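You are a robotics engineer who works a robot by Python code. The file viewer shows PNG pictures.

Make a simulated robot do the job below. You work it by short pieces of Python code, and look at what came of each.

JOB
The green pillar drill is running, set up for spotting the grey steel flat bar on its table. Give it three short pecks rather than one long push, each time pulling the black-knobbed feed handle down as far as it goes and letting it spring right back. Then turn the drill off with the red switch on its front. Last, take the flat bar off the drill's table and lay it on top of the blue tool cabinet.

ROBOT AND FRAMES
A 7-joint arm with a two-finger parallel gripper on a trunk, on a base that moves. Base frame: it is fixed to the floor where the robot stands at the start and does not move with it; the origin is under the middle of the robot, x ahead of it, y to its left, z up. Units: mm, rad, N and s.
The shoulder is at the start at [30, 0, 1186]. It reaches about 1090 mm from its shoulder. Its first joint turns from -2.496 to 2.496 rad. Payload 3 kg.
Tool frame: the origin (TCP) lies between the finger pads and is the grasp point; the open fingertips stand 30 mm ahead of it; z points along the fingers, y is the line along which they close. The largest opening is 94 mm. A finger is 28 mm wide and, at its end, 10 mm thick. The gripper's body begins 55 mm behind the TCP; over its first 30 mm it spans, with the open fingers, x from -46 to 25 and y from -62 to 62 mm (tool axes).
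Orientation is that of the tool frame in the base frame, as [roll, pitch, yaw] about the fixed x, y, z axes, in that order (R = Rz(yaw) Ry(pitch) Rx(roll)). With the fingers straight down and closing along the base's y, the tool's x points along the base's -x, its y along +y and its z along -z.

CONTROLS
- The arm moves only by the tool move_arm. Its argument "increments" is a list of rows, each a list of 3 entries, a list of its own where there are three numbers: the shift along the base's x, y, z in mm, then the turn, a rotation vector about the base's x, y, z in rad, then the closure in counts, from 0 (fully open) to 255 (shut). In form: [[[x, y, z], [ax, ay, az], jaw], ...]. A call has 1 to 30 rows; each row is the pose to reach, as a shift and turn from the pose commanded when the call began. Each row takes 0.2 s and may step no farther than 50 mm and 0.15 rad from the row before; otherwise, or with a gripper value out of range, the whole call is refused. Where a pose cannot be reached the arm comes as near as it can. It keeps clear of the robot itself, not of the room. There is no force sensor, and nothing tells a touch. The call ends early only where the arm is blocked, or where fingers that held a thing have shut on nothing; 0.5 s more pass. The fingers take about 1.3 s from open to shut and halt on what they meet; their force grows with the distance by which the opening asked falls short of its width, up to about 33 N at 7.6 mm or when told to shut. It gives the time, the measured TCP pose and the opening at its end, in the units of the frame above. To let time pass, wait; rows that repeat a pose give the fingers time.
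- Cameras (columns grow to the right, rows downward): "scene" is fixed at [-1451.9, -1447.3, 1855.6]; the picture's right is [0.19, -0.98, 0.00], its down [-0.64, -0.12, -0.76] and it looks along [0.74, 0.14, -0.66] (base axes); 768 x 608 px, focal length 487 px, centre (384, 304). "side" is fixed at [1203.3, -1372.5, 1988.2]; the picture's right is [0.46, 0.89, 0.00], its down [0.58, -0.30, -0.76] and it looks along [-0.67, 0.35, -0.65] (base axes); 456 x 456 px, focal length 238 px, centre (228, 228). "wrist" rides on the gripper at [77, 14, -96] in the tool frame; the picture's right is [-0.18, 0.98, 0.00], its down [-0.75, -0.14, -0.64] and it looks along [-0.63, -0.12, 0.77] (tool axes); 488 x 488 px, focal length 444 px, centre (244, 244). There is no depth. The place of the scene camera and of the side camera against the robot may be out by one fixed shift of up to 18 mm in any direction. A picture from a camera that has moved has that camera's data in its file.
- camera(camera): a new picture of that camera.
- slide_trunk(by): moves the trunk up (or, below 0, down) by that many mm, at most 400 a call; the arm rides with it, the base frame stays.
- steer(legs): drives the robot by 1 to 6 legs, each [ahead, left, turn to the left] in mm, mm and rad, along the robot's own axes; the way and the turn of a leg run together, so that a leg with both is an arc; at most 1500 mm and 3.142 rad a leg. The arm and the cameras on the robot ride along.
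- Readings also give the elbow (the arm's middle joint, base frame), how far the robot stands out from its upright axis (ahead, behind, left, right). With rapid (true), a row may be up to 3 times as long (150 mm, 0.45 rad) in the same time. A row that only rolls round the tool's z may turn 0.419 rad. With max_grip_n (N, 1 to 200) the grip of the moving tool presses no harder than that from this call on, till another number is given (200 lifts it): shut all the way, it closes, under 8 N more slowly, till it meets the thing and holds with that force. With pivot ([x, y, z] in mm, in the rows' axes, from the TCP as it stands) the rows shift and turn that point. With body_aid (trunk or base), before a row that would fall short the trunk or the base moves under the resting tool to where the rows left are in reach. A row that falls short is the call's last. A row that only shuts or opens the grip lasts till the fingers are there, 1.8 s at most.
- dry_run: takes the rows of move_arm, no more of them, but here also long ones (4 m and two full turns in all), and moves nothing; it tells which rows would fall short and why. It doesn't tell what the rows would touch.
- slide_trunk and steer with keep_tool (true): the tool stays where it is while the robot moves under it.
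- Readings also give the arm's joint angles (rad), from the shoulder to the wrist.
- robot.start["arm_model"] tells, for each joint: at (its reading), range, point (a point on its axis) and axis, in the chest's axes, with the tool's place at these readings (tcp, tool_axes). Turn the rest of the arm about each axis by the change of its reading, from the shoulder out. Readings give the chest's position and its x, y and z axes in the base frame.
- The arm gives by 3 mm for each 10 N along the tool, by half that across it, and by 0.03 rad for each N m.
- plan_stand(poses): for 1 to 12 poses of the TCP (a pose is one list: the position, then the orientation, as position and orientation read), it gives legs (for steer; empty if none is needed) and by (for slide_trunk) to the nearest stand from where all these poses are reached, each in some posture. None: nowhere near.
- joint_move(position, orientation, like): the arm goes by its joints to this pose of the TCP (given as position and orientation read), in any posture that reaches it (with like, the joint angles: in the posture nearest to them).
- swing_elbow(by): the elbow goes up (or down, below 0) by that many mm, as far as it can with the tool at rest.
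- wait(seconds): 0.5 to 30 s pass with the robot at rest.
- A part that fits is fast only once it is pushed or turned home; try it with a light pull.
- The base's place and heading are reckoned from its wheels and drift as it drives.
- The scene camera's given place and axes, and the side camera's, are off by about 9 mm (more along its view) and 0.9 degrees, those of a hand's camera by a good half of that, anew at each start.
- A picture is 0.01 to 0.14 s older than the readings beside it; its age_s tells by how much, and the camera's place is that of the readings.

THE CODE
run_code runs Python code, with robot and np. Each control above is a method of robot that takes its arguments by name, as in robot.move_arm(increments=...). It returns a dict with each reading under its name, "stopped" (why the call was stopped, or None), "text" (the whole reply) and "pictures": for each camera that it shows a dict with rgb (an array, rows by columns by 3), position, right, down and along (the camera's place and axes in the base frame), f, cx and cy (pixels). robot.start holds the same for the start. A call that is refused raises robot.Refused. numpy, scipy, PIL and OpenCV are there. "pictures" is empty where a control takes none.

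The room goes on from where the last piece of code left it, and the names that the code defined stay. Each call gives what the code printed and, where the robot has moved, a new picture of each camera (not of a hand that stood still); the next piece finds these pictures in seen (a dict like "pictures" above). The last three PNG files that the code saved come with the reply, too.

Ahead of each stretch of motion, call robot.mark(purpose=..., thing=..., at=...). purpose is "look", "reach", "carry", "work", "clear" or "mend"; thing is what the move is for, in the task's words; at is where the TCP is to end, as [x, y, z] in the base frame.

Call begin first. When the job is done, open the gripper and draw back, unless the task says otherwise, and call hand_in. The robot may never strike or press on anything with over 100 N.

Request:
begin()

```text
The code runs in /workdir/runs/start0.
time_s: 0.0
position: [654.8, 40.1, 1132.2]
orientation: [-3.141, -0.001, -3.141]
opening: 93.9
joint angles: [-0.096, 0.337, 0.028, 0.26, -0.033, 0.361, 0.065]
elbow: [468.8, 28.6, 1506.8]
trunk travel left (down, up): [-278.0, 112.0]
robot x, y, heading: [-0.7, -1.1, -0.003]
stands out: [710.0, 298.0, 250.0, 269.0]
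chest position: [3.9, 1.4, 1270.3]
chest axes: [[1.0, 0.0, -0.003], [0.0, 1.0, -0.0008], [0.003, 0.0008, 1.0]]
at 0 s; pictures: scene, wrist, side
```

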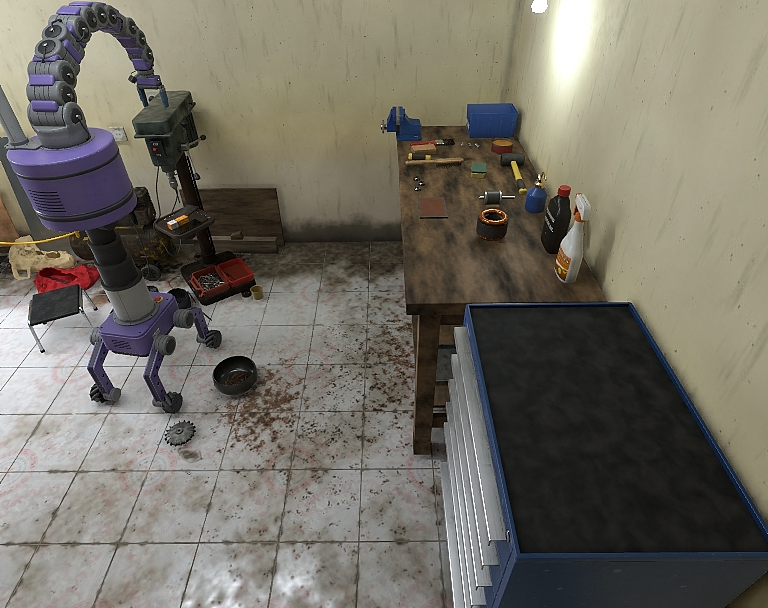

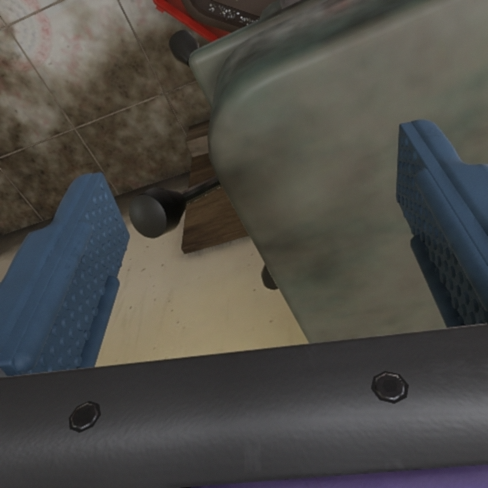

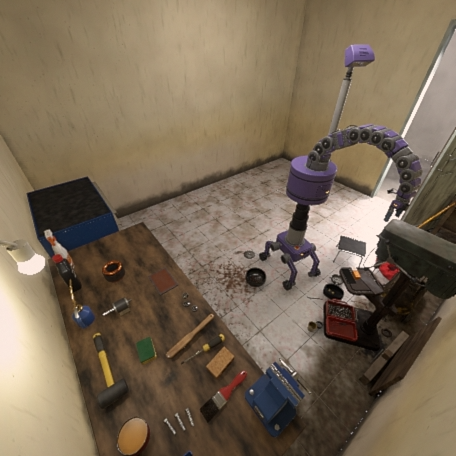

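```python
from PIL import Image
import pprint
S=robot.start
print(S.keys())
pprint.pprint(S['arm_model'])
P0=S['pictures']
for k,p in P0.items():
    print(k,{a:b for a,b in p.items() if a!='rgb'})
def crop(p,box,s,name):
    im=Image.fromarray(p['rgb']).crop(box)
    im=im.resize((im.width*s,im.height*s),Image.BICUBIC)
    im.save(name)
crop(P0['scene'],(110,60,280,310),5,'a.png')
crop(P0['side'],(310,180,456,370),6,'b.png')
```

```text
dict_keys(['stopped', 'text', 'time_s', 'position', 'orientation', 'opening', 'joint angles', 'elbow', 'trunk travel left (down, up)', 'robot x, y, heading', 'stands out', 'chest position', 'chest axes', 'pictures', 'arm_model'])
{'at': [-0.09582, 0.3372, 0.02723, 0.26058, -0.03281, 0.36163, 0.0651],
 'axis': [[0.003, 0.0008, -1.0],
          [-0.2871, 2.9862, 0.0017],
          [1.0615, 0.103, -1.6919],
          [-0.199, 3.9933, 0.1182],
          [0.8848, 0.0578, -0.4624],
          [-0.1947, 2.9937, 0.0015],
          [0.005, 0.0008, -1.0]],
 'point': [[26.4, -1.0, -84.0],
           [90.6, 5.1, 118.8],
           [205.6, 14.2, 191.5],
           [462.8, 25.7, 235.8],
           [523.1, 29.7, 204.3],
           [646.7, 37.8, 61.6],
           [647.0, 37.8, 1.6]],
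 'range': [[-2.46091, 2.46091],
           [-0.41888, 0.64577],
           [-0.62832, 0.62832],
           [-0.29671, 0.64577],
           [-2.86234, 2.86234],
           [-0.68068, 0.68068],
           [-3.00197, 3.00197]],
 'slides': [False, False, False, False, False, False, False],
 'tcp': [647.7, 37.9, -133.4],
 'tool_axes': [[-1.0, 0.0002, -0.005],
               [0.0002, 1.0, 0.0008],
               [0.005, 0.0008, -1.0]]}
scene {'position': array([-1451.9, -1447.3,  1855.6]), 'right': array([ 0.1852, -0.9827,  0.    ]), 'down': array([-0.644 , -0.1213, -0.7554]), 'along': array([ 0.7423,  0.1399, -0.6553]), 'f': 487.0, 'cx': 384.0, 'cy': 304.0, 'age_s': 0.093}
wrist {'position': array([ 578.3,   54.8, 1228.7]), 'right': array([ 0.1842,  0.9829, -0.0011]), 'down': array([ 0.7551, -0.1407,  0.6403]), 'along': array([ 0.6292, -0.1188, -0.7682]), 'f': 443.5, 'cx': 244.0, 'cy': 244.0, 'age_s': 0.021}
side {'position': array([ 1203.3, -1372.5,  1988.2]), 'right': array([0.4623, 0.8867, 0.    ]), 'down': array([ 0.576 , -0.3003, -0.7603]), 'along': array([-0.6741,  0.3515, -0.6496]), 'f': 238.2, 'cx': 228.0, 'cy': 228.0, 'age_s': 0.078}
at 0 s; pictures: a.png, b.png
```

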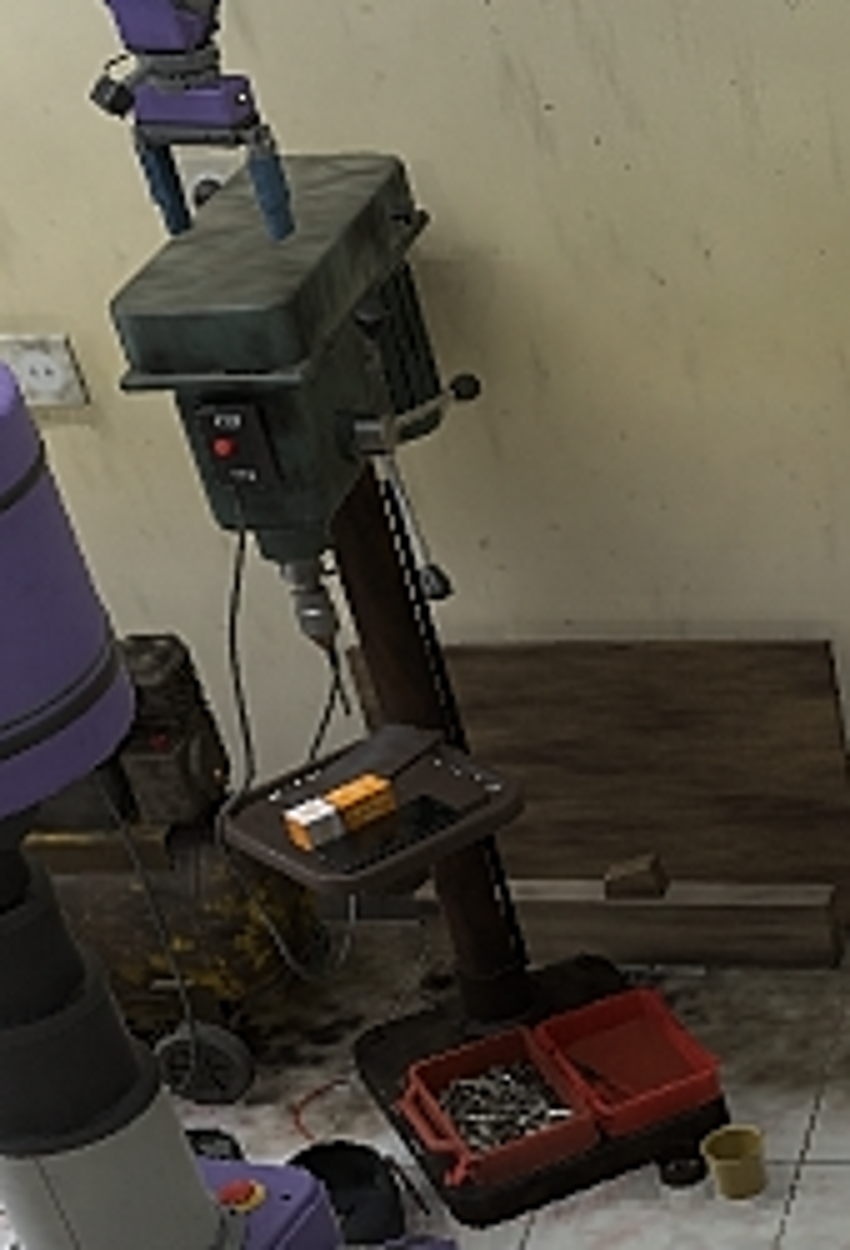

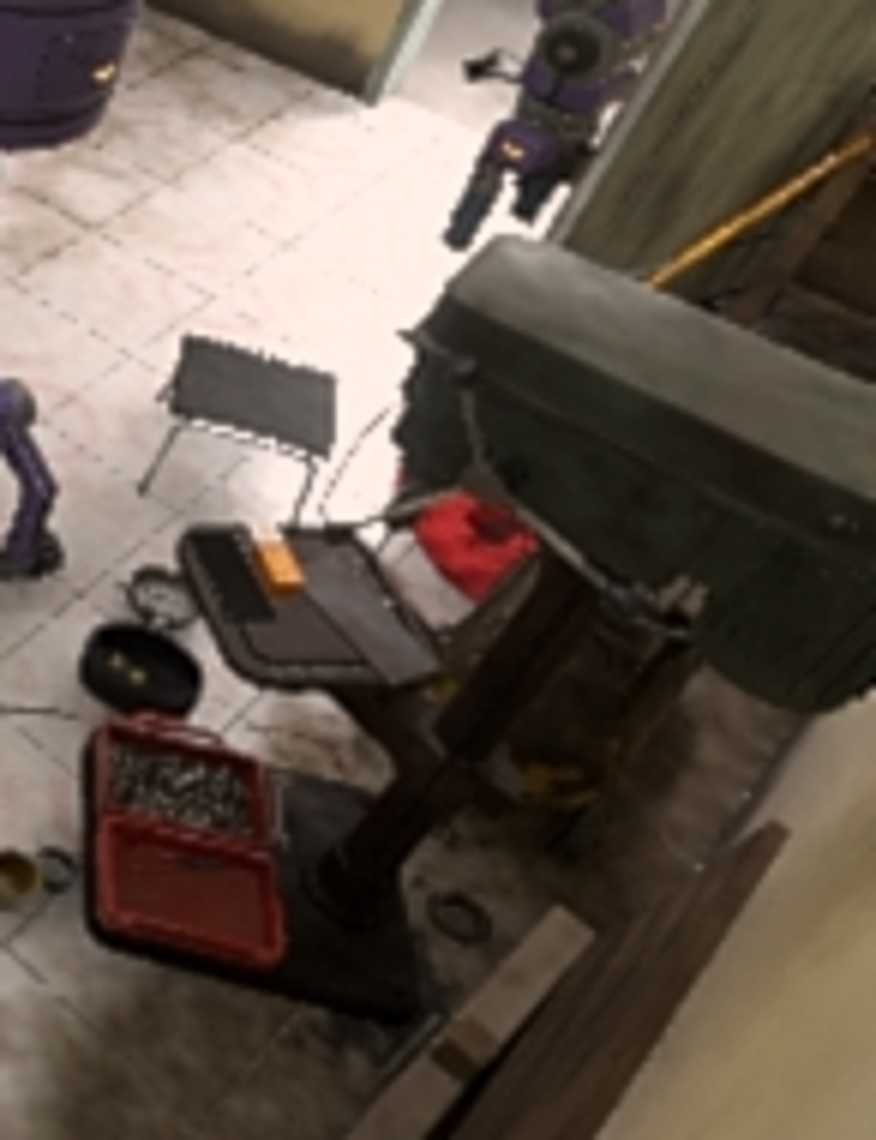

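```python
import cv2
from PIL import ImageDraw
from scipy.spatial.transform import Rotation as Rot
def ray(p,u,v):
    d=np.array(p['along'])+np.array(p['right'])*(u-p['cx'])/p['f']+np.array(p['down'])*(v-p['cy'])/p['f']
    return np.array(p['position'],float),d/np.linalg.norm(d)
def tri(obs):
    A=np.zeros((3,3));b=np.zeros(3);rs=[]
    for p,u,v in obs:
        o,d=ray(p,u,v);M=np.eye(3)-np.outer(d,d);A+=M;b+=M@o;rs.append((o,M))
    x=np.linalg.solve(A,b)
    return x.round(1),[round(float(np.linalg.norm(M@(x-o))),1) for o,M in rs]
def proj(p,X):
    d=np.array(X,float)-p['position'];z=d@p['along']
    return np.array([p['cx']+p['f']*(d@p['right'])/z,p['cy']+p['f']*(d@p['down'])/z])
def onz(p,u,v,z):
    o,d=ray(p,u,v);return (o+d*(z-o[2])/d[2]).round(1)
def zoom(p,box,s,name,gamma=0.6,step=10,pts=None):
    a=p['rgb'].astype(float)/255
    a=(np.clip(a,0,1)**gamma*255).astype(np.uint8)
    im=Image.fromarray(a).crop(box)
    im=im.resize((im.width*s,im.height*s),Image.LANCZOS)
    d=ImageDraw.Draw(im)
    for u in range((box[0]//step+1)*step,box[2],step):
        x=(u-box[0])*s; d.line([(x,0),(x,8)],fill='yellow'); d.text((x+2,8),str(u),fill='yellow')
    for v in range((box[1]//step+1)*step,box[3],step):
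        y=(v-box[1])*s; d.line([(0,y),(8,y)],fill='yellow'); d.text((10,y-5),str(v),fill='yellow')
    if pts is not None:
        for X in pts:
            u,v=proj(p,X) if len(X)==3 else X
            x=(u-box[0])*s;y=(v-box[1])*s
            d.ellipse([x-3,y-3,x+3,y+3],outline='cyan')
    im.save(name)
zoom(P0['scene'],(130,100,220,200),11,'a.png')
zoom(P0['side'],(360,220,440,300),12,'b.png',gamma=0.5)
zoom(P0['wrist'],(0,0,488,488),2,'c.png',step=50)
```

```text
at 0 s; pictures: a.png, b.png, c.png
```

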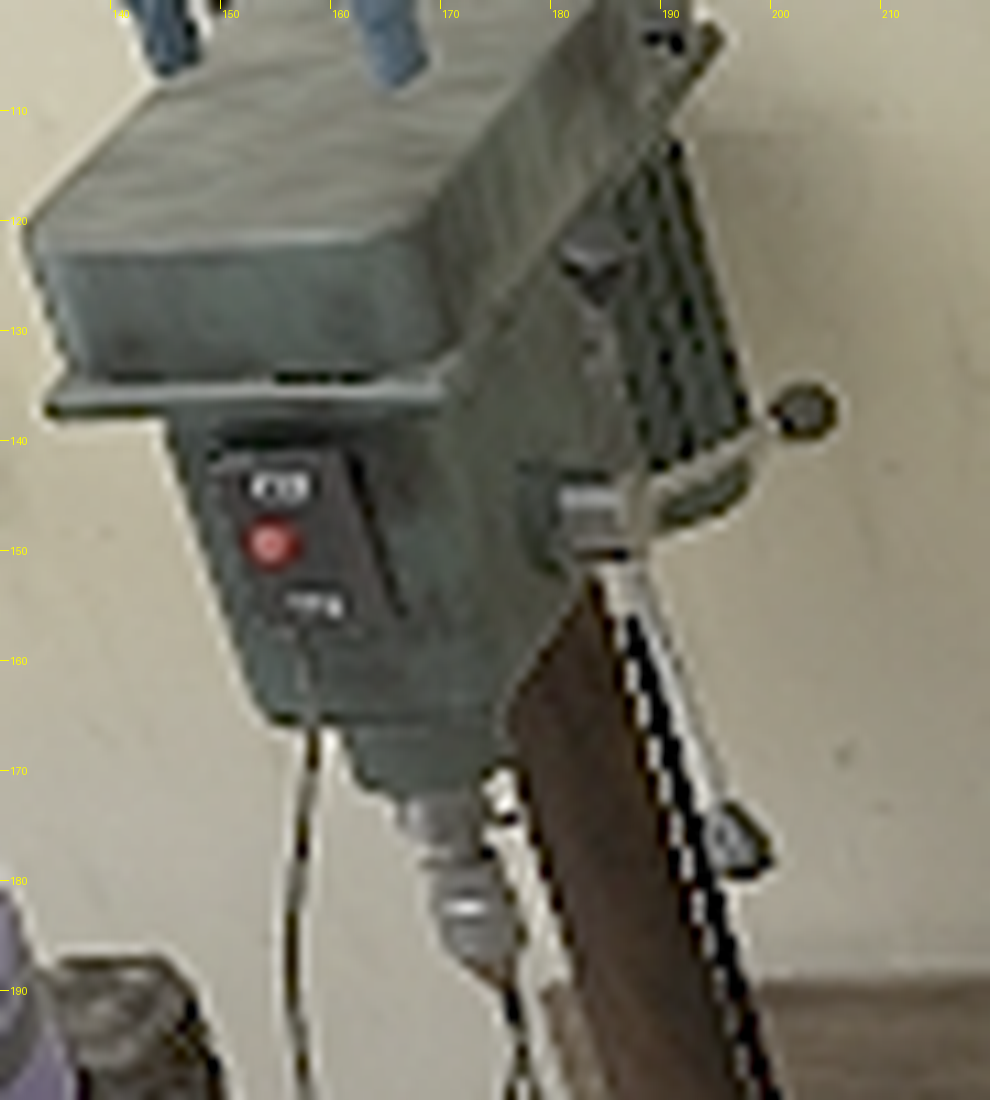

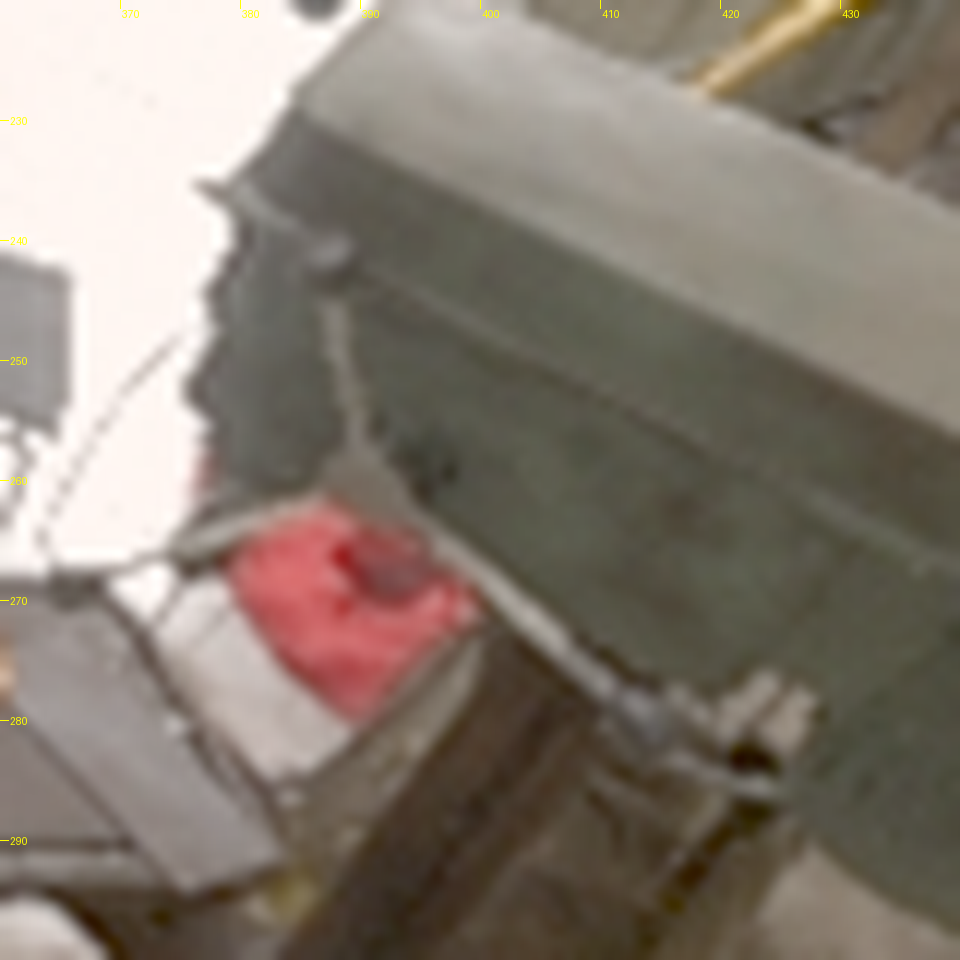

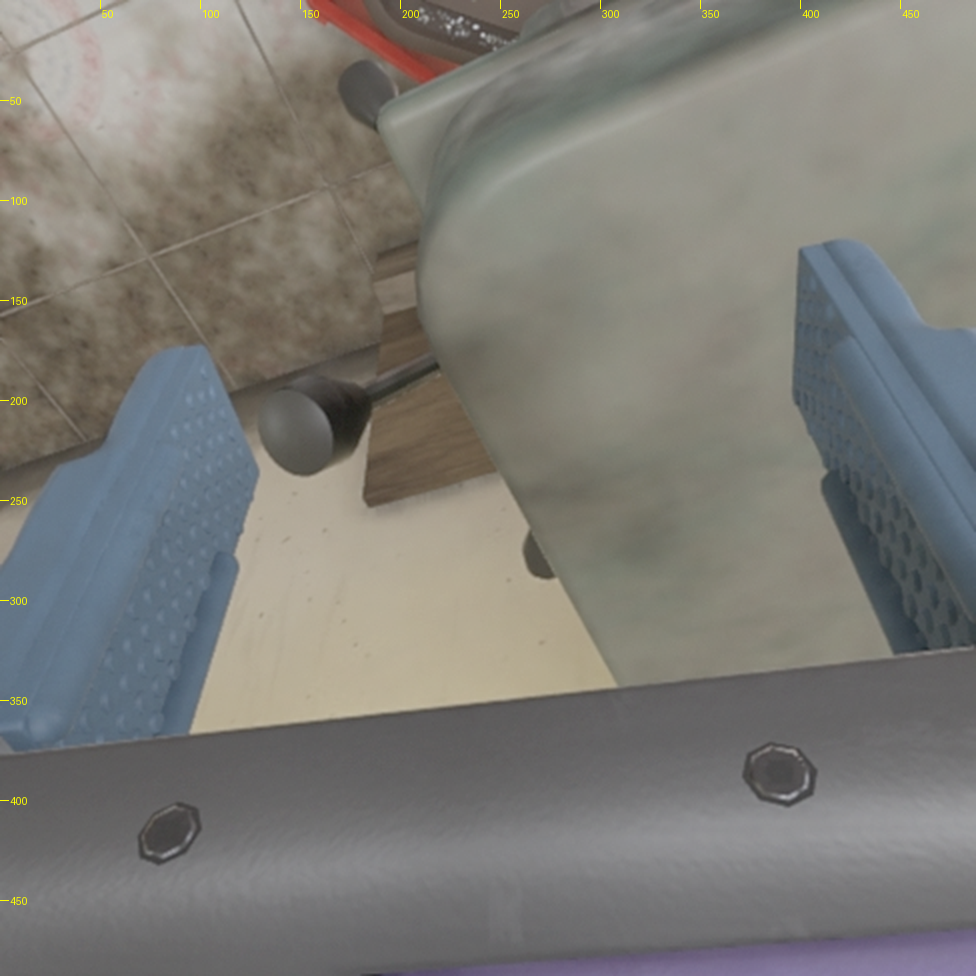

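```python
sc,sd,w0=P0['scene'],P0['side'],P0['wrist']
for n,a,b,c in [('A',(183.7,123),(387.5,241),(155,211)),('B',(197,176.5),(366,269),(184,46)),('C',(203,137.3),(413,280),(274,276))]:
    print(n,tri([(sc,*a),(sd,*b)]),tri([(sc,*a),(w0,*c)]),tri([(sd,*b),(w0,*c)]),tri([(sc,*a),(sd,*b),(w0,*c)]))
print('hub',tri([(sc,186.5,147),(sd,389.5,260)]))
print('btn',tri([(sc,154.5,149.5),(sd,377,259.5)]))
# fingertips check
for y in (-52,52):
    X=np.array([654.8,40.1+y,1102.2]); print(proj(sc,X),proj(sd,X),proj(w0,X))
zoom(P0['scene'],(145,195,225,245),12,'a.png')
zoom(P0['side'],(330,255,400,305),14,'b.png',gamma=0.6)
zoom(P0['side'],(370,180,430,240),14,'c.png',gamma=0.6)
```

```text
A (array([718.3, -26.5, 969.1]), [14.2, 14.2]) (array([740. , -34.5, 961.1]), [14.4, 14.4]) (array([727.4, -34.3, 995.5]), [4.2, 4.2]) (array([725.9, -32.5, 976.8]), [20.5, 12.8, 15.4])
B (array([696.6, -35.7, 692. ]), [9.9, 9.9]) (array([713.1, -38.9, 679.9]), [6.1, 6.1]) (array([705. , -39.8, 712.3]), [4.6, 4.6]) (array([703.2, -38. , 694.6]), [12.0, 11.3, 10.5])
C (array([932. ,  19. , 807.1]), [12.7, 12.7]) (array([981.6,  26.3, 790.1]), [16.5, 16.5]) (array([941.9,  15.2, 838.4]), [11.2, 11.2]) (array([943. ,  18.2, 817. ]), [22.9, 11.9, 23.3])
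hub (array([767.3,  25.8, 820.2]), [12.2, 12.2])
btn (array([683.3, 106.7, 782. ]), [56.6, 56.6])
[163.95220933  96.60989398] [387.44347651 219.48321007] [ 95.44129137 203.92015936]
[143.46260226  95.23446935] [398.49577866 214.60138699] [404.21365275 154.3400331 ]
at 0 s; pictures: a.png, b.png, c.png
```

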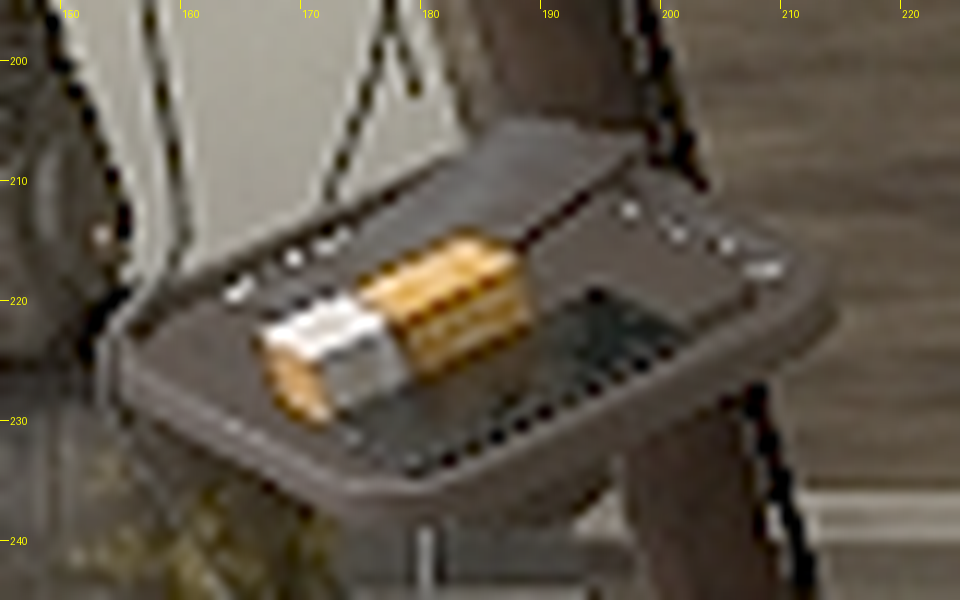

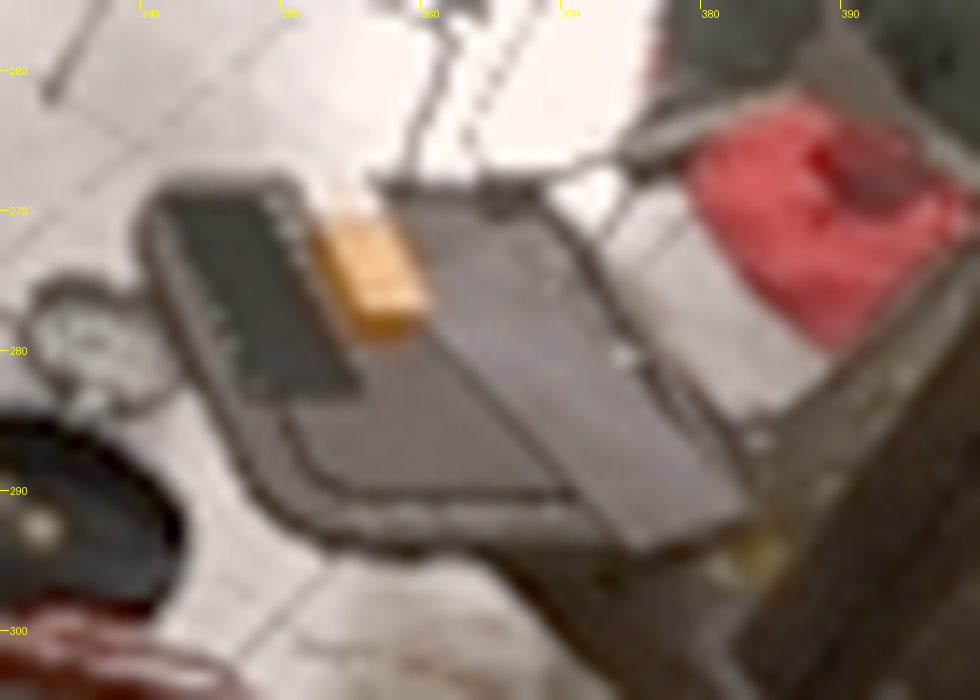

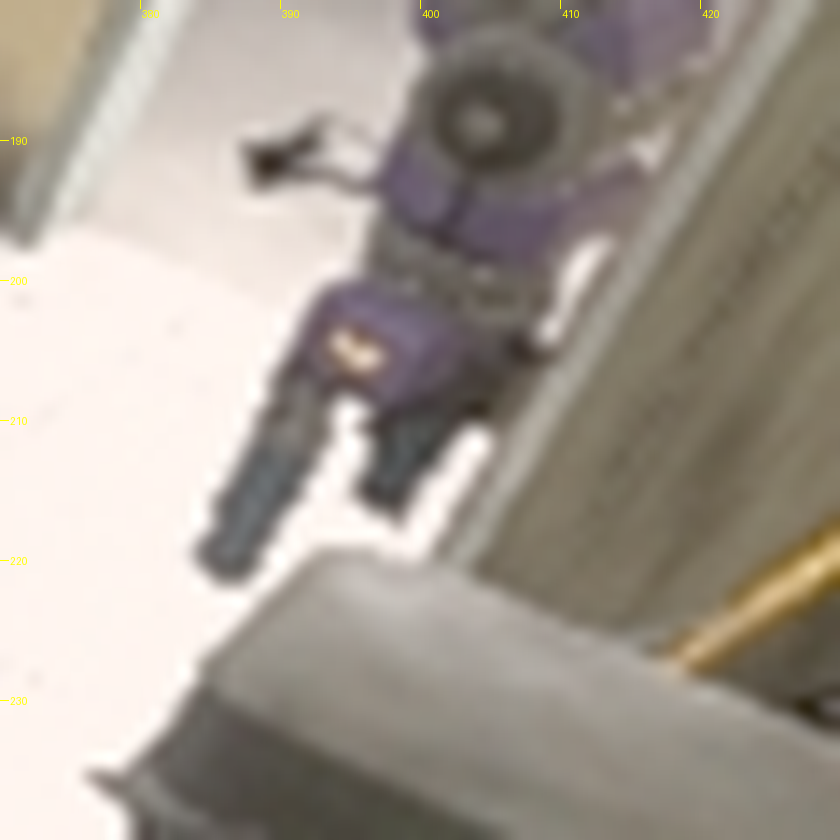

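```python
for y in (-47,47):
  for x in (-14,14):
    X=np.array([654.8+x,40.1+y,1102.2]); print(x,y,proj(w0,X))
zoom(sc,(370,90,660,330),4,'a.png',step=20)
zoom(sd,(10,160,240,456),4,'b.png',step=20)
zoom(sd,(220,220,400,400),6,'c.png',step=20)
```

```text
-14 -47 [ 92.93152843 166.53438182]
14 -47 [123.58413789 233.06643131]
-14 47 [389.0841572  115.79972455]
14 47 [387.29659869 193.22324748]
at 0 s; pictures: a.png, b.png, c.png
```

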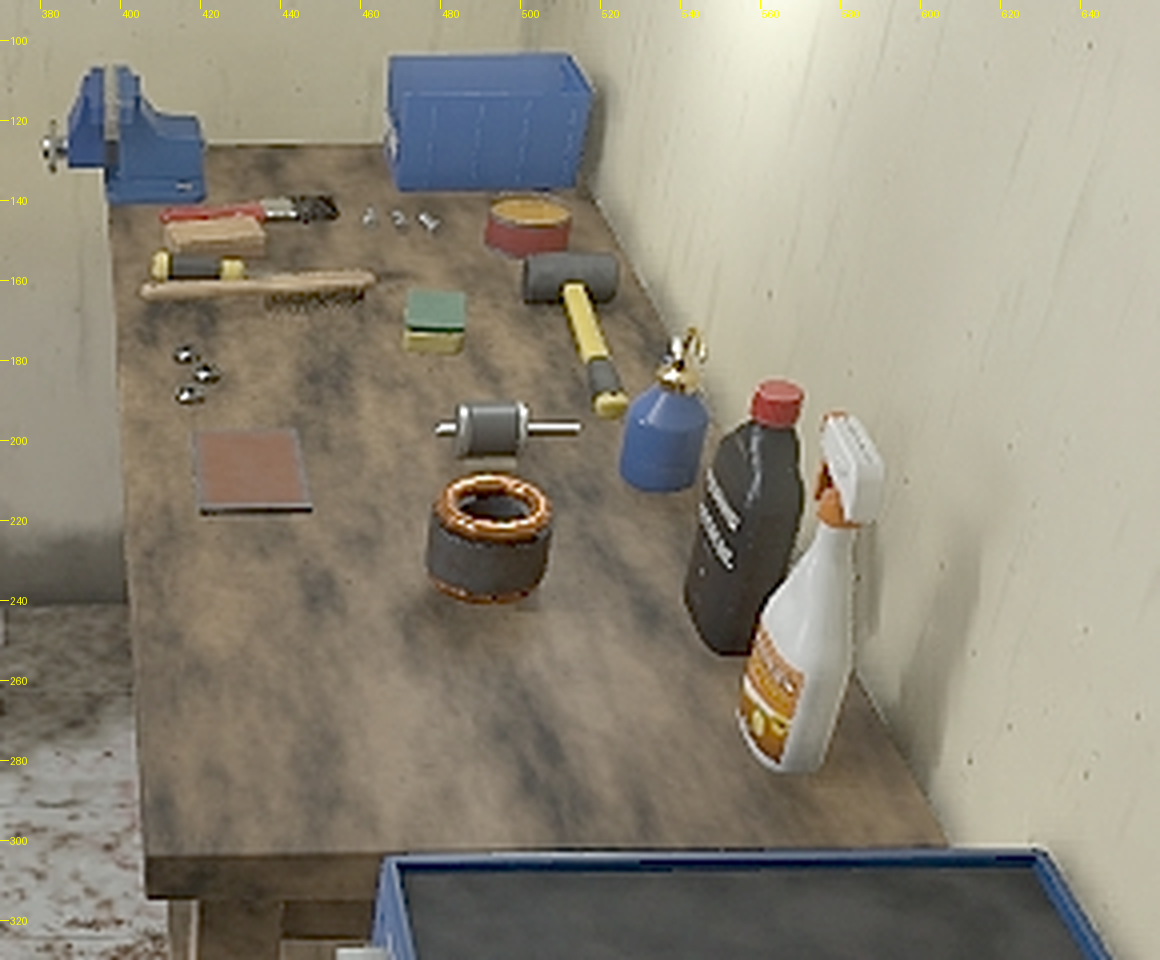

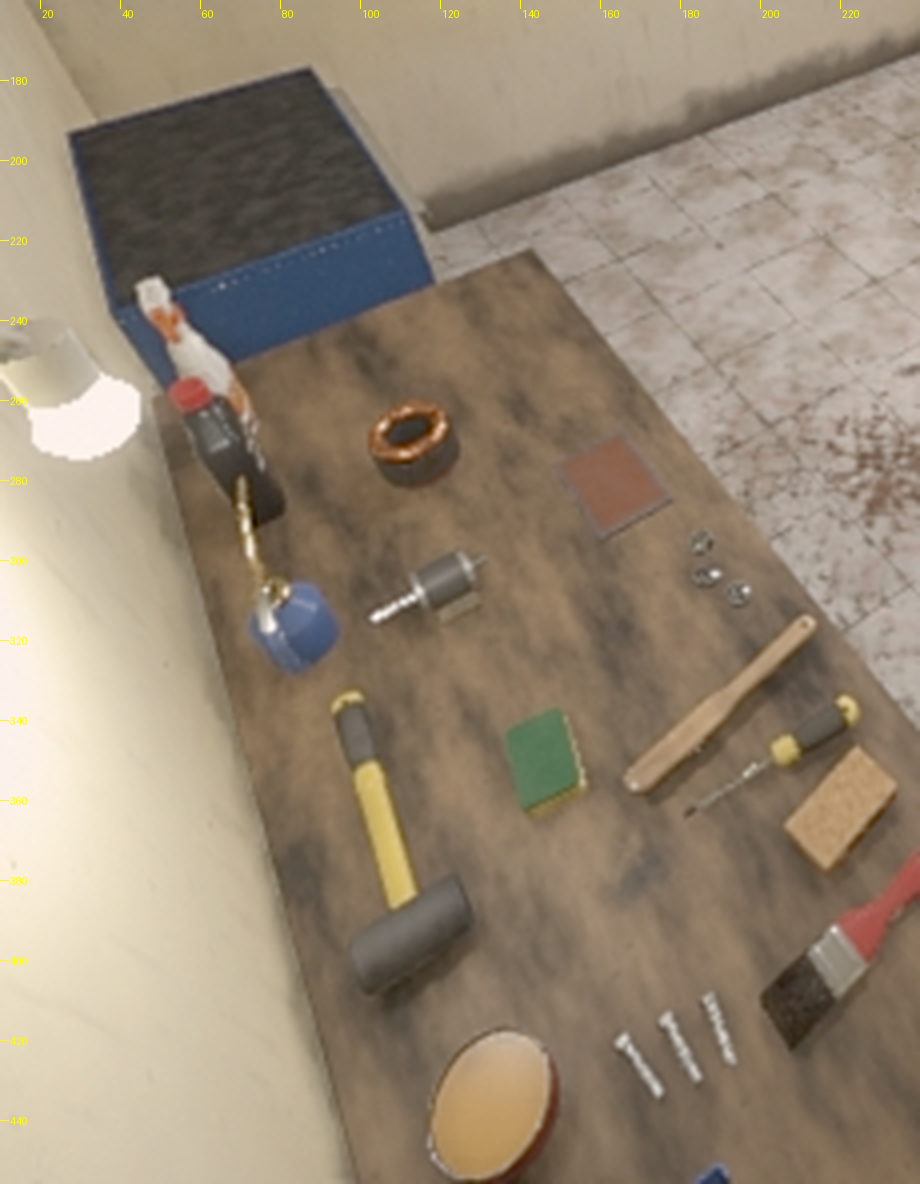

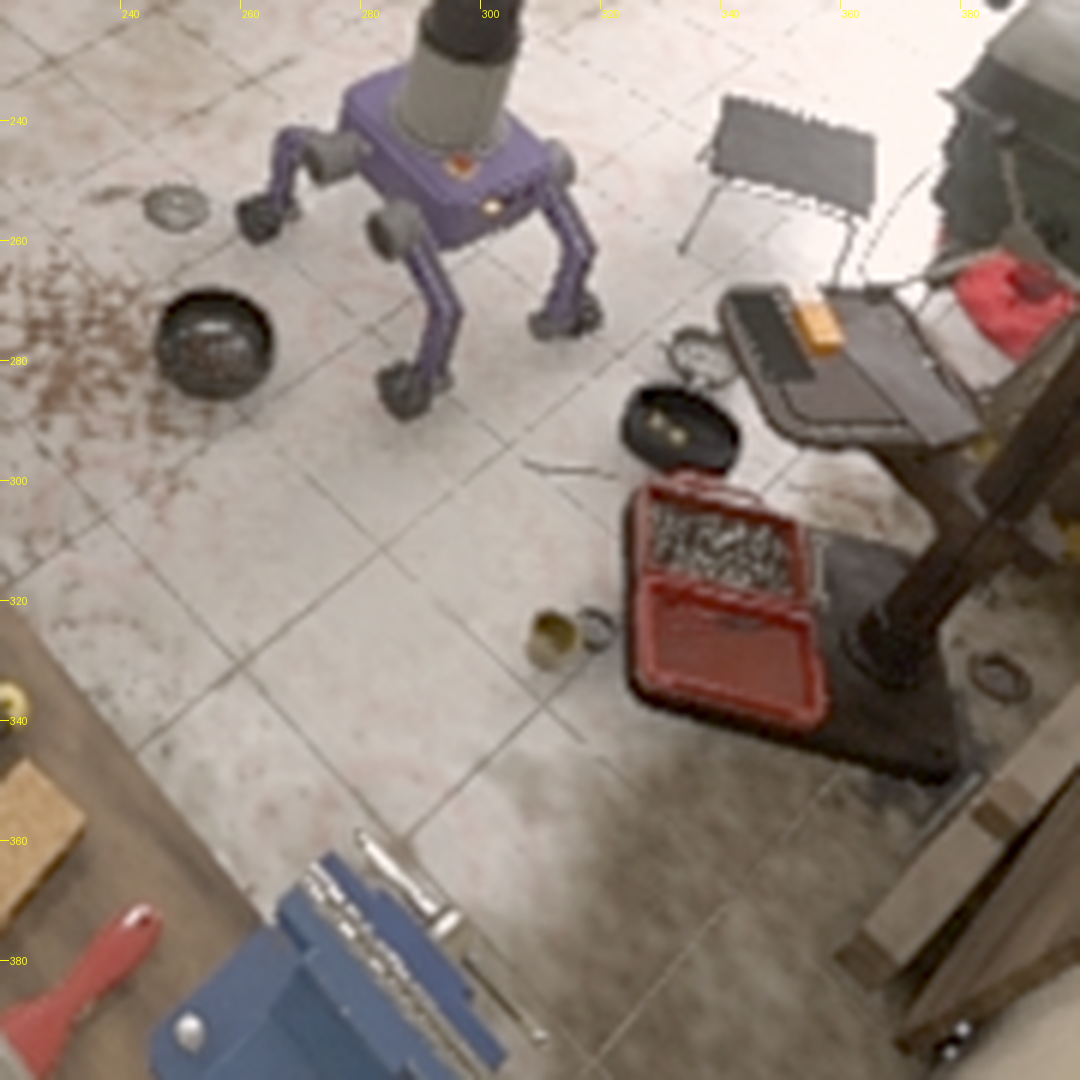

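```python
zoom(sc,(10,240,290,480),4,'a.png',step=20)
zoom(sc,(420,280,768,608),3,'b.png',step=20)
zoom(sc,(115,55,205,145),11,'c.png',step=10)
```

```text
at 0 s; pictures: a.png, b.png, c.png
```

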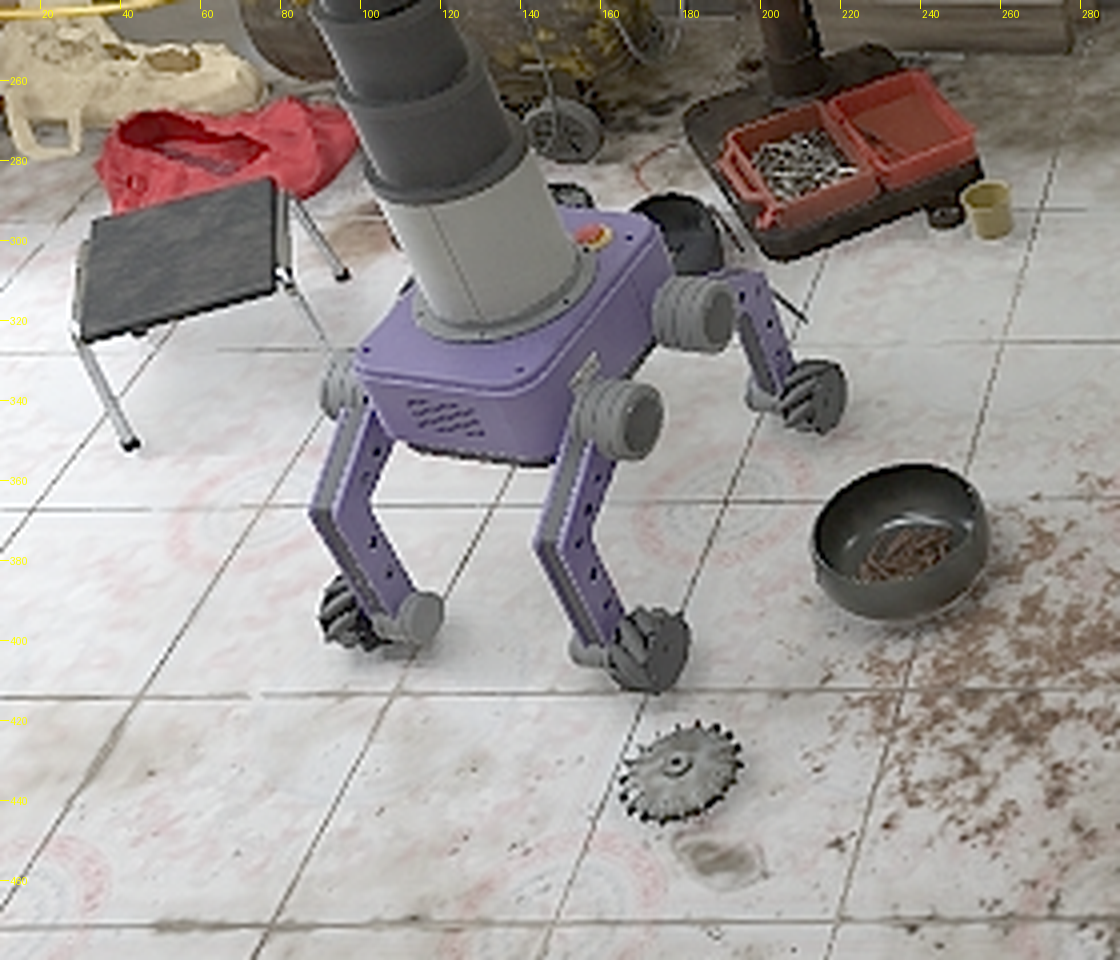

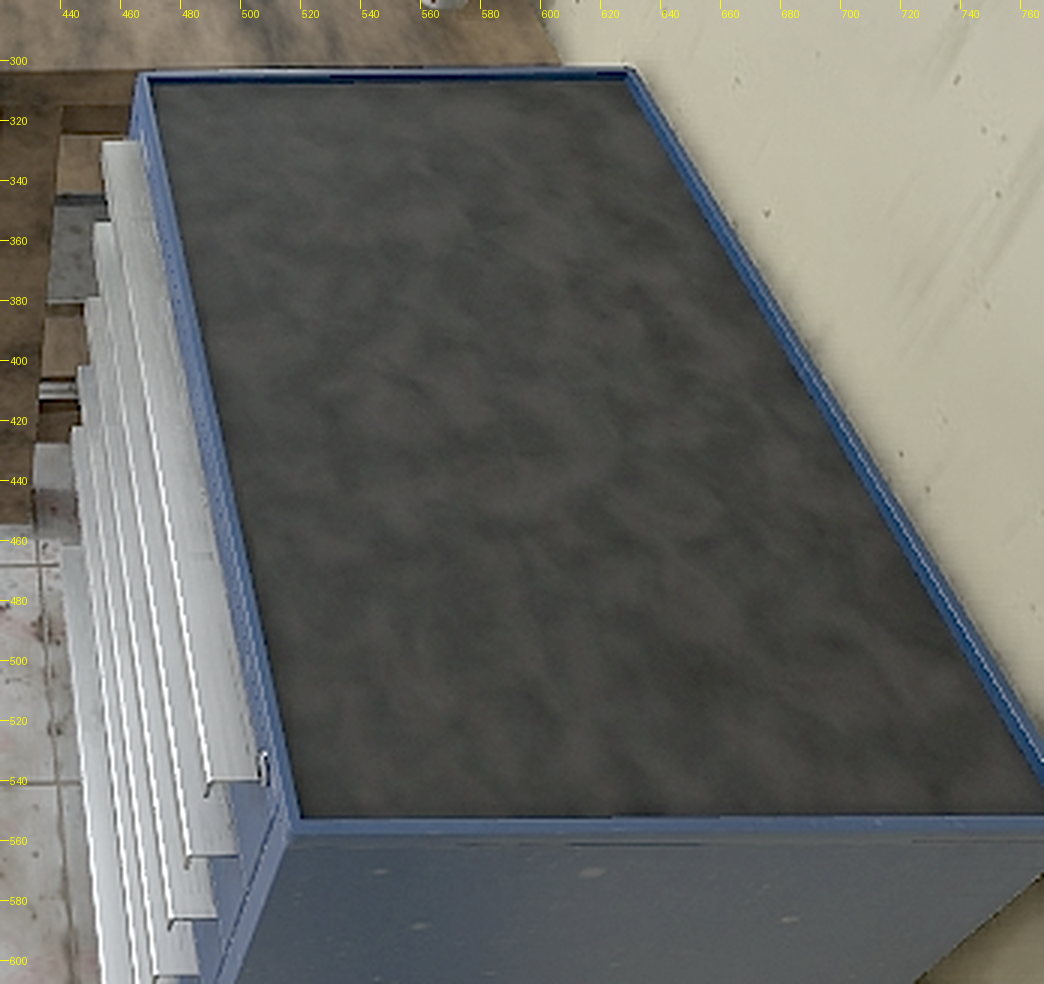

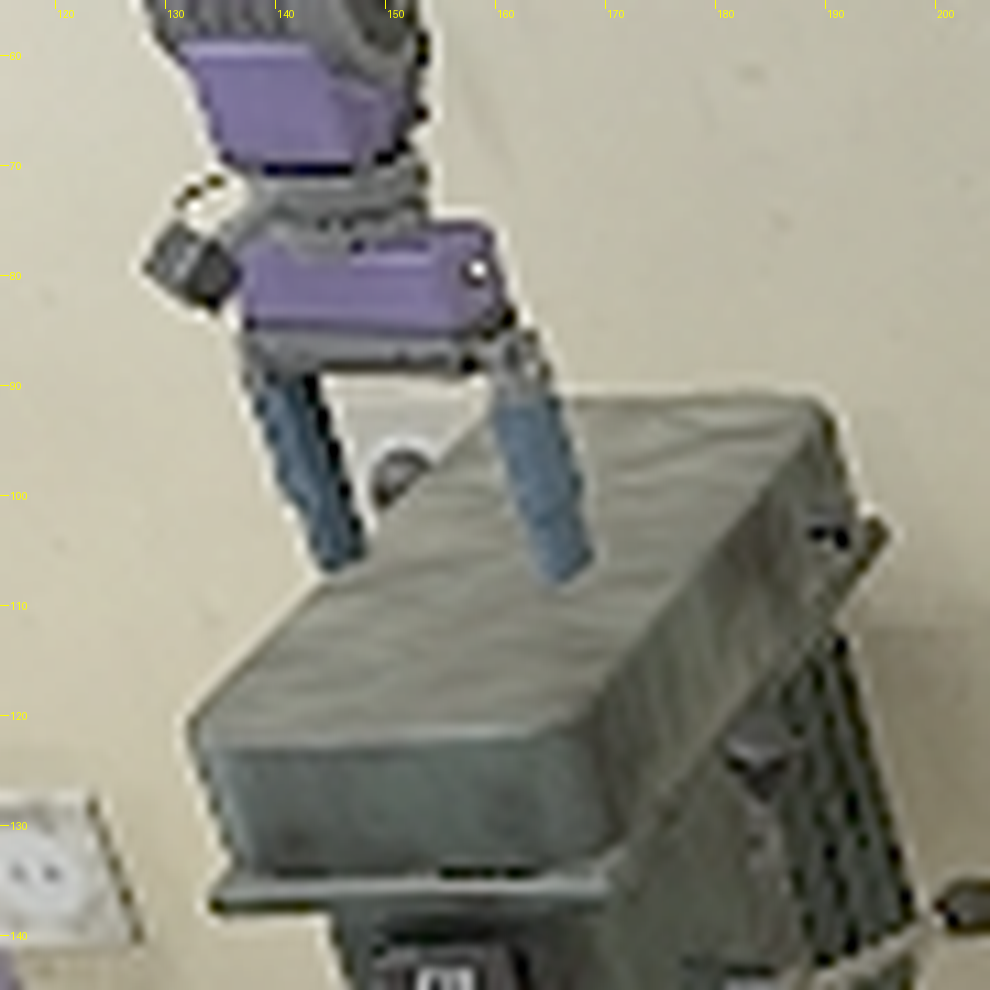

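```python
from scipy.optimize import least_squares
def Rm(o): return Rot.from_euler('xyz',o).as_matrix()
def corr(p,c):
    # c: shift (cam axes, mm), rotvec (cam axes)
    B=np.array([p['right'],p['down'],p['along']]).T
    U,_,Vt=np.linalg.svd(B);B=U@Vt
    B2=B@Rot.from_rotvec(c[3:6]).as_matrix()
    q=dict(p);q['position']=np.array(p['position'])+B@c[:3];q['right'],q['down'],q['along']=B2.T
    return q
PICS={'sc':(sc,0),'sd':(sd,1),'w0':(w0,2)}
R0=Rm(S['orientation']);p0=np.array(S['position'])
# name: (obs, fixed[x,y,z] or None per axis, sigma)
LM={}
def add(n,fix=None,sf=1.0,s=1.0,**obs): LM[n]=(obs,fix,sf,s)
add('cab1',sc=(466.3,304),sd=(111.3,212.3))
add('cab2',sc=(631,302.3),sd=(38.3,238.5))
add('cab3',sc=(516.5,557.5),sd=(87.5,176.8))
add('bench',sc=(406.3,303.8),sd=(142.5,222.3))
add('sp1',sc=(418.3,197.5),sd=(178,284.3));add('sp2',sc=(444.5,197),sd=(160.8,294.5))
add('sp3',sc=(447.8,216.5),sd=(149.3,276.3));add('sp4',sc=(420.3,217),sd=(165.3,267.8))
add('n1',sc=(416,178.5),sd=(194.5,308));add('n2',sc=(421.5,183.3),sd=(186.5,303.8));add('n3',sc=(417,188.5),sd=(185.3,295.5))
add('cap',sc=(564.5,187.5),sd=(57.3,257.5));add('tin',sc=(502.3,142.8),sd=(133,436.3));add('sponge',sc=(478.8,167),sd=(145.5,349.5))
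add('gear',fix=[None,None,14],sf=6,sc=(179.8,431.5),sd=(249.3,254.3))
add('cup',sc=(256.8,288.5),sd=(312.5,325.3));add('estop',sc=(157.5,298),sd=(296.7,246.7))
add('f1',fix=p0+R0@[0,-52,30],sf=1.5,sc=(166.3,106.8),sd=(385.9,220.8))
add('f2',fix=p0+R0@[0,52,30],sf=1.5,sc=(145.8,106),sd=(397.2,216.2))
add('wf1',fix=p0+R0@[14,-47,30],sf=1,w0=(102,173));add('wf2',fix=p0+R0@[-14,-47,30],sf=1,w0=(129.5,236))
add('wf3',fix=p0+R0@[14,47,30],sf=1,w0=(399.5,124));add('wf4',fix=p0+R0@[-14,47,30],sf=1,w0=(396.5,198))
add('A',sc=(183.7,123.5),sd=(387.5,241.3),w0=(157,211))
add('B',sc=(197,176.5),sd=(366,269),w0=(185,48))
add('C',sc=(203,137.3),sd=(413,280),w0=(275,274),s=1.5)
add('flange',sc=(170.3,135),sd=(376.3,235.3),w0=(190,58),s=1.5)
add('hub',sc=(186.5,147),sd=(389.5,260),s=2)
SAMEZ=[['cab1','cab2','cab3'],['sp1','sp2','sp3','sp4'],['n1','n2','n3']]
def BA(verbose=True):
    global CC,XX
    names=list(LM)
    x0=[]
    for n in names:
        obs,fix,sf,s=LM[n]
        if fix is not None and all(f is not None for f in fix): x0.append(np.array(fix,float))
        else: x0.append(tri([(PICS[k][0],*uv) for k,uv in obs.items()])[0])
    sig=np.array([10,10,14,.012,.012,.012]*2+[3,3,5,.007,.007,.007])
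    def res(x,det=False):
        c=x[:18].reshape(3,6);X=dict(zip(names,x[18:].reshape(-1,3)))
        cams={k:corr(p,c[i]) for k,(p,i) in PICS.items()}
        r=list(x[:18]/sig)
        for n in names:
            obs,fix,sf,s=LM[n];dd={}
            for k,uv in obs.items():
                e=proj(cams[k],X[n])-uv;dd[k]=e.round(1).tolist()
                r+=list(e/(s*(1.5 if PICS[k][1]==2 else 0.5)))
            if fix is not None:
                r+=[(X[n][i]-f)/sf for i,f in enumerate(fix) if f is not None]
            if det and (det is True or n in det): print(n,X[n].round(1),dd)
        for g in SAMEZ:
            zs=np.array([X[n][2] for n in g]);r+=list((zs-zs.mean())/1.0)
        return np.array(r)
    o=least_squares(res,np.r_[np.zeros(18),np.ravel(x0)],x_scale=np.r_[sig,np.ones(3*len(names))*5],loss='soft_l1',f_scale=2)
    CC=o.x[:18].reshape(3,6);XX=dict(zip(names,o.x[18:].reshape(-1,3)))
    print(CC.round(4),o.cost)
    res(o.x,verbose)
np.set_printoptions(suppress=True,linewidth=150)
BA()
def cam(k): return corr(PICS[k][0],CC[PICS[k][1]])
```

```text
[[-0.7224  2.3758 -1.2701  0.0123 -0.0063  0.0137]
 [ 6.797   2.8766 -7.4356  0.0077 -0.0007 -0.001 ]
 [-1.7272 -1.3929  0.2255  0.0033 -0.0071 -0.0028]] 14.170056213274352
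cab1 [ -398.1 -1472.9   976.1] {'sc': [0.2, 0.0], 'sd': [0.4, -0.1]}
cab2 [ -316.5 -1920.4   976.1] {'sc': [-0.2, 0.1], 'sd': [-0.3, 0.0]}
cab3 [-1063.  -1594.2   976. ] {'sc': [0.0, -0.0], 'sd': [0.1, -0.2]}
bench [ -311.7 -1293.    879.7] {'sc': [0.2, 0.0], 'sd': [0.3, -0.2]}
sp1 [  357.9 -1242.2   888.7] {'sc': [-0.2, 0.1], 'sd': [-0.2, 0.2]}
sp2 [  378.8 -1347.3   888.7] {'sc': [-0.5, 0.1], 'sd': [-0.5, 0.3]}
sp3 [  225.  -1374.    888.4] {'sc': [-0.4, -0.1], 'sd': [-0.7, 0.1]}
sp4 [  205.  -1270.5   888.3] {'sc': [-0.1, -0.2], 'sd': [-0.2, -0.1]}
n1 [  536.1 -1210.9   885.8] {'sc': [0.2, 0.1], 'sd': [0.2, -0.1]}
n2 [  494.  -1239.9   885.8] {'sc': [0.0, 0.0], 'sd': [0.1, -0.0]}
n3 [  443.  -1227.5   885.8] {'sc': [0.2, 0.0], 'sd': [0.2, -0.1]}
cap [   90.  -1752.4  1107.2] {'sc': [-0.1, 0.0], 'sd': [-0.1, -0.0]}
tin [  916.5 -1581.8   917.7] {'sc': [0.4, -0.0], 'sd': [0.2, -0.0]}
sponge [  641.7 -1479.1   910.5] {'sc': [0.3, 0.0], 'sd': [0.2, -0.1]}
gear [-345.8 -282.2   15.2] {'sc': [0.1, 0.1], 'sd': [0.2, -0.1]}
cup [ 643.3 -263.3   59.1] {'sc': [0.1, 0.1], 'sd': [0.2, -0.1]}
estop [ 88.7 -56.3 410.1] {'sc': [-0.1, -0.0], 'sd': [-0.1, 0.1]}
f1 [ 654.9  -11.8 1102.4] {'sc': [-0.1, -0.1], 'sd': [-0.2, 0.2]}
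f2 [ 655.    92.6 1102.1] {'sc': [0.1, -0.2], 'sd': [-0.4, 0.0]}
wf1 [ 641.    -6.9 1102.3] {'w0': [-0.1, -0.2]}
wf2 [ 668.2   -7.3 1102. ] {'w0': [0.4, 0.5]}
wf3 [ 641.2   87.2 1102.5] {'w0': [-0.1, -0.4]}
wf4 [ 668.6   87.2 1102.1] {'w0': [-0.1, 0.2]}
A [ 725.1  -32.  1001.1] {'sc': [-0.1, -0.2], 'sd': [-0.5, 0.2], 'w0': [0.3, 0.2]}
B [702.7 -38.9 730.7] {'sc': [0.2, 0.2], 'sd': [0.3, -0.4], 'w0': [-0.1, -0.0]}
C [938.4  16.6 844.9] {'sc': [-0.5, 0.2], 'sd': [0.8, -0.0], 'w0': [-1.8, -0.7]}
flange [647.4   6.6 970.4] {'sc': [-0.1, 0.0], 'sd': [1.4, 0.4], 'w0': [-0.7, -0.6]}
hub [773.4  20.3 858. ] {'sc': [0.1, 0.1], 'sd': [0.1, -0.1]}
at 0 s; pictures: none, as the robot has not moved
```

```python
csc,csd,cw0=cam('sc'),cam('sd'),cam('w0')
def T(a,b): return tri([(csc,*a),(csd,*b)])
print('bar c1',T((199,206.3),(375.5,294.3)))
print('bar c2',T((187.5,204.8),(383.7,291.5)))
print('phone',T((194.5,219),(356,283)),T((203.5,223),(347.5,283.5)),T((179,234),(341,269)))
print('box',T((183.5,214.2),(361,277)),T((188.5,217),(356,277.5)))
print('cover front right top',T((168.5,120.5),(384.8,228.5)))
print('cover front left top',T((132.5,121),(393,219.5)))
for z in (1030,1040,1050):
    print(z,[onz(csc,*uv,z) for uv in [(168.5,120.5),(132.5,121),(189.5,91.5),(161,91.5)]])
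    print('  ',[onz(cw0,*uv,z) for uv in [(215,165),(309,343),(260,85),(430,12)]])
print('flange',[onz(csc,*uv,970) for uv in [(170.3,135),(134.3,136),(195.5,102.5)]])
print('floor')
for n,uv,z in [('bowl',(235,372),60),('stool foot',(42.5,351),0),('stool foot2',(95.5,309),0),('wheelRR',(172,403),55),('wheelFR',(213,339),55),('wheelRL',(98,393),55),('drillbase',(205,304),0),('drillbase',(256,285),0)]:
    print(n,onz(csc,*uv,z))
for n,uv,z in [('bowl',(255.7,276),60),('bowlL',(246,276),60),('bowlR',(265.5,276),60),('pan',(333,291),30),('pan',(323.5,291),30),('ring',(337,279),10),('wire',(307,297),0),('wire',(323,299),0),('wheelFR',(287,285),55),('wheelFL',(317,272),55),('stool',(333.7,262),0)]:
    print(n,onz(csd,*uv,z))
```

```text
bar c1 (array([803. ,  66.7, 492.4]), [1.5, 1.5])
bar c2 (array([814.1, 145. , 489.4]), [1.4, 1.4])
phone (array([666. ,  24.3, 492. ]), [2.0, 2.0]) (array([639.3, -39.3, 490.2]), [0.6, 0.6]) (array([511.6,  34. , 489.4]), [2.7, 2.7])
box (array([655.9,  75.5, 523.3]), [1.7, 1.7]) (array([640.2,  40. , 518.9]), [0.6, 0.6])
cover front right top (array([ 663.1,    5.7, 1038.3]), [4.2, 4.2])
cover front left top (array([ 620. ,  160.6, 1034.4]), [6.4, 6.4])
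1030 [array([ 675.7,   11.8, 1030. ]), array([ 644.6,  183.3, 1030. ]), array([1109.6,  127.9, 1030. ]), array([1088.2,  287.2, 1030. ])]
   [array([ 684.1,   16.4, 1030. ]), array([ 835.3,   49.4, 1030. ]), array([ 648.4,   45.3, 1030. ]), array([ 631.9,  117.4, 1030. ])]
1040 [array([ 649.9,   -5.8, 1040. ]), array([ 619.1,  163.5, 1040. ]), array([1078.5,  108.8, 1040. ]), array([1057.3,  266.2, 1040. ])]
   [array([ 678.7,   18.2, 1040. ]), array([ 822.2,   49.6, 1040. ]), array([ 644.8,   45.7, 1040. ]), array([ 629.1,  114.1, 1040. ])]
1050 [array([ 624.1,  -23.5, 1050. ]), array([ 593.7,  143.7, 1050. ]), array([1047.4,   89.7, 1050. ]), array([1026.5,  245.2, 1050. ])]
   [array([ 673.2,   20.1, 1050. ]), array([ 809.1,   49.8, 1050. ]), array([ 641.2,   46.1, 1050. ]), array([ 626.4,  110.9, 1050. ])]
flange [array([648.6,   6.8, 970. ]), array([611.2, 175.8, 970. ]), array([1115.3,  112.2,  970. ])]
floor
bowl [  -3.9 -407.1   60. ]
stool foot [ 11.  714.4   0. ]
stool foot2 [371.6 648.3   0. ]
wheelRR [-230.3 -192.7   55. ]
wheelFR [ 200.2 -192.1   55. ]
wheelRL [-235.5  187.4   55. ]
drillbase [521.4  26.3  -0. ]
drillbase [ 745.4 -205.1    0. ]
bowl [ -21.3 -410.2   60. ]
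bowlL [ -66.7 -497.7   60. ]
bowlR [  24.6 -321.9   60. ]
pan [461.1 173.3  30. ]
pan [418.5  91.3  30. ]
ring [365.6 336.8  10. ]
wire [383.9 -78.    0. ]
wire [471.7  42.9   0. ]
wheelFR [ 211.2 -194.6   55. ]
wheelFL [224.2 183.5  55. ]
stool [174.8 493.3   0. ]
at 0 s; pictures: none, as the robot has not moved
```

```python
def ortho(p,z,xr,yr,res,gamma=0.6,step=50):
    # picture: up = +x, left = +y
    xs=np.arange(xr[1],xr[0],-res);ys=np.arange(yr[1],yr[0],-res)
    X,Y=np.meshgrid(xs,ys,indexing='ij')
    D=np.stack([X,Y,np.full_like(X,z,dtype=float)],-1)-p['position']
    zz=D@p['along'];u=p['cx']+p['f']*(D@p['right'])/zz-.5;v=p['cy']+p['f']*(D@p['down'])/zz-.5
    u[zz<=0]=-100
    a=cv2.remap(p['rgb'],u.astype(np.float32),v.astype(np.float32),cv2.INTER_CUBIC)
    im=Image.fromarray(((a/255.)**gamma*255).astype(np.uint8));d=ImageDraw.Draw(im)
    for x in range(-(-xr[0]//step)*step,xr[1],step):
        d.text((2,(xr[1]-x)/res-5),str(x),fill='yellow')
        for y in range(-(-yr[0]//step)*step,yr[1],step):
            cx,cy=(yr[1]-y)/res,(xr[1]-x)/res
            d.ellipse([cx-1,cy-1,cx+1,cy+1],fill='cyan')
    for y in range(-(-yr[0]//step)*step,yr[1],step): d.text(((yr[1]-y)/res-8,2),str(y),fill='yellow')
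    return im
def hcat(ims,name):
    W=sum(i.width for i in ims);o=Image.new('RGB',(W,max(i.height for i in ims)));x=0
    for i in ims:o.paste(i,(x,0));x+=i.width
    o.save(name)
hcat([ortho(c,489,(450,950),(-120,330),0.7) for c in (csc,csd)],'a.png')
hcat([ortho(c,10,(-1500,1200),(-1600,900),3.5,step=200) for c in (csc,csd)],'b.png')
```

```text
at 0 s; pictures: a.png, b.png
```

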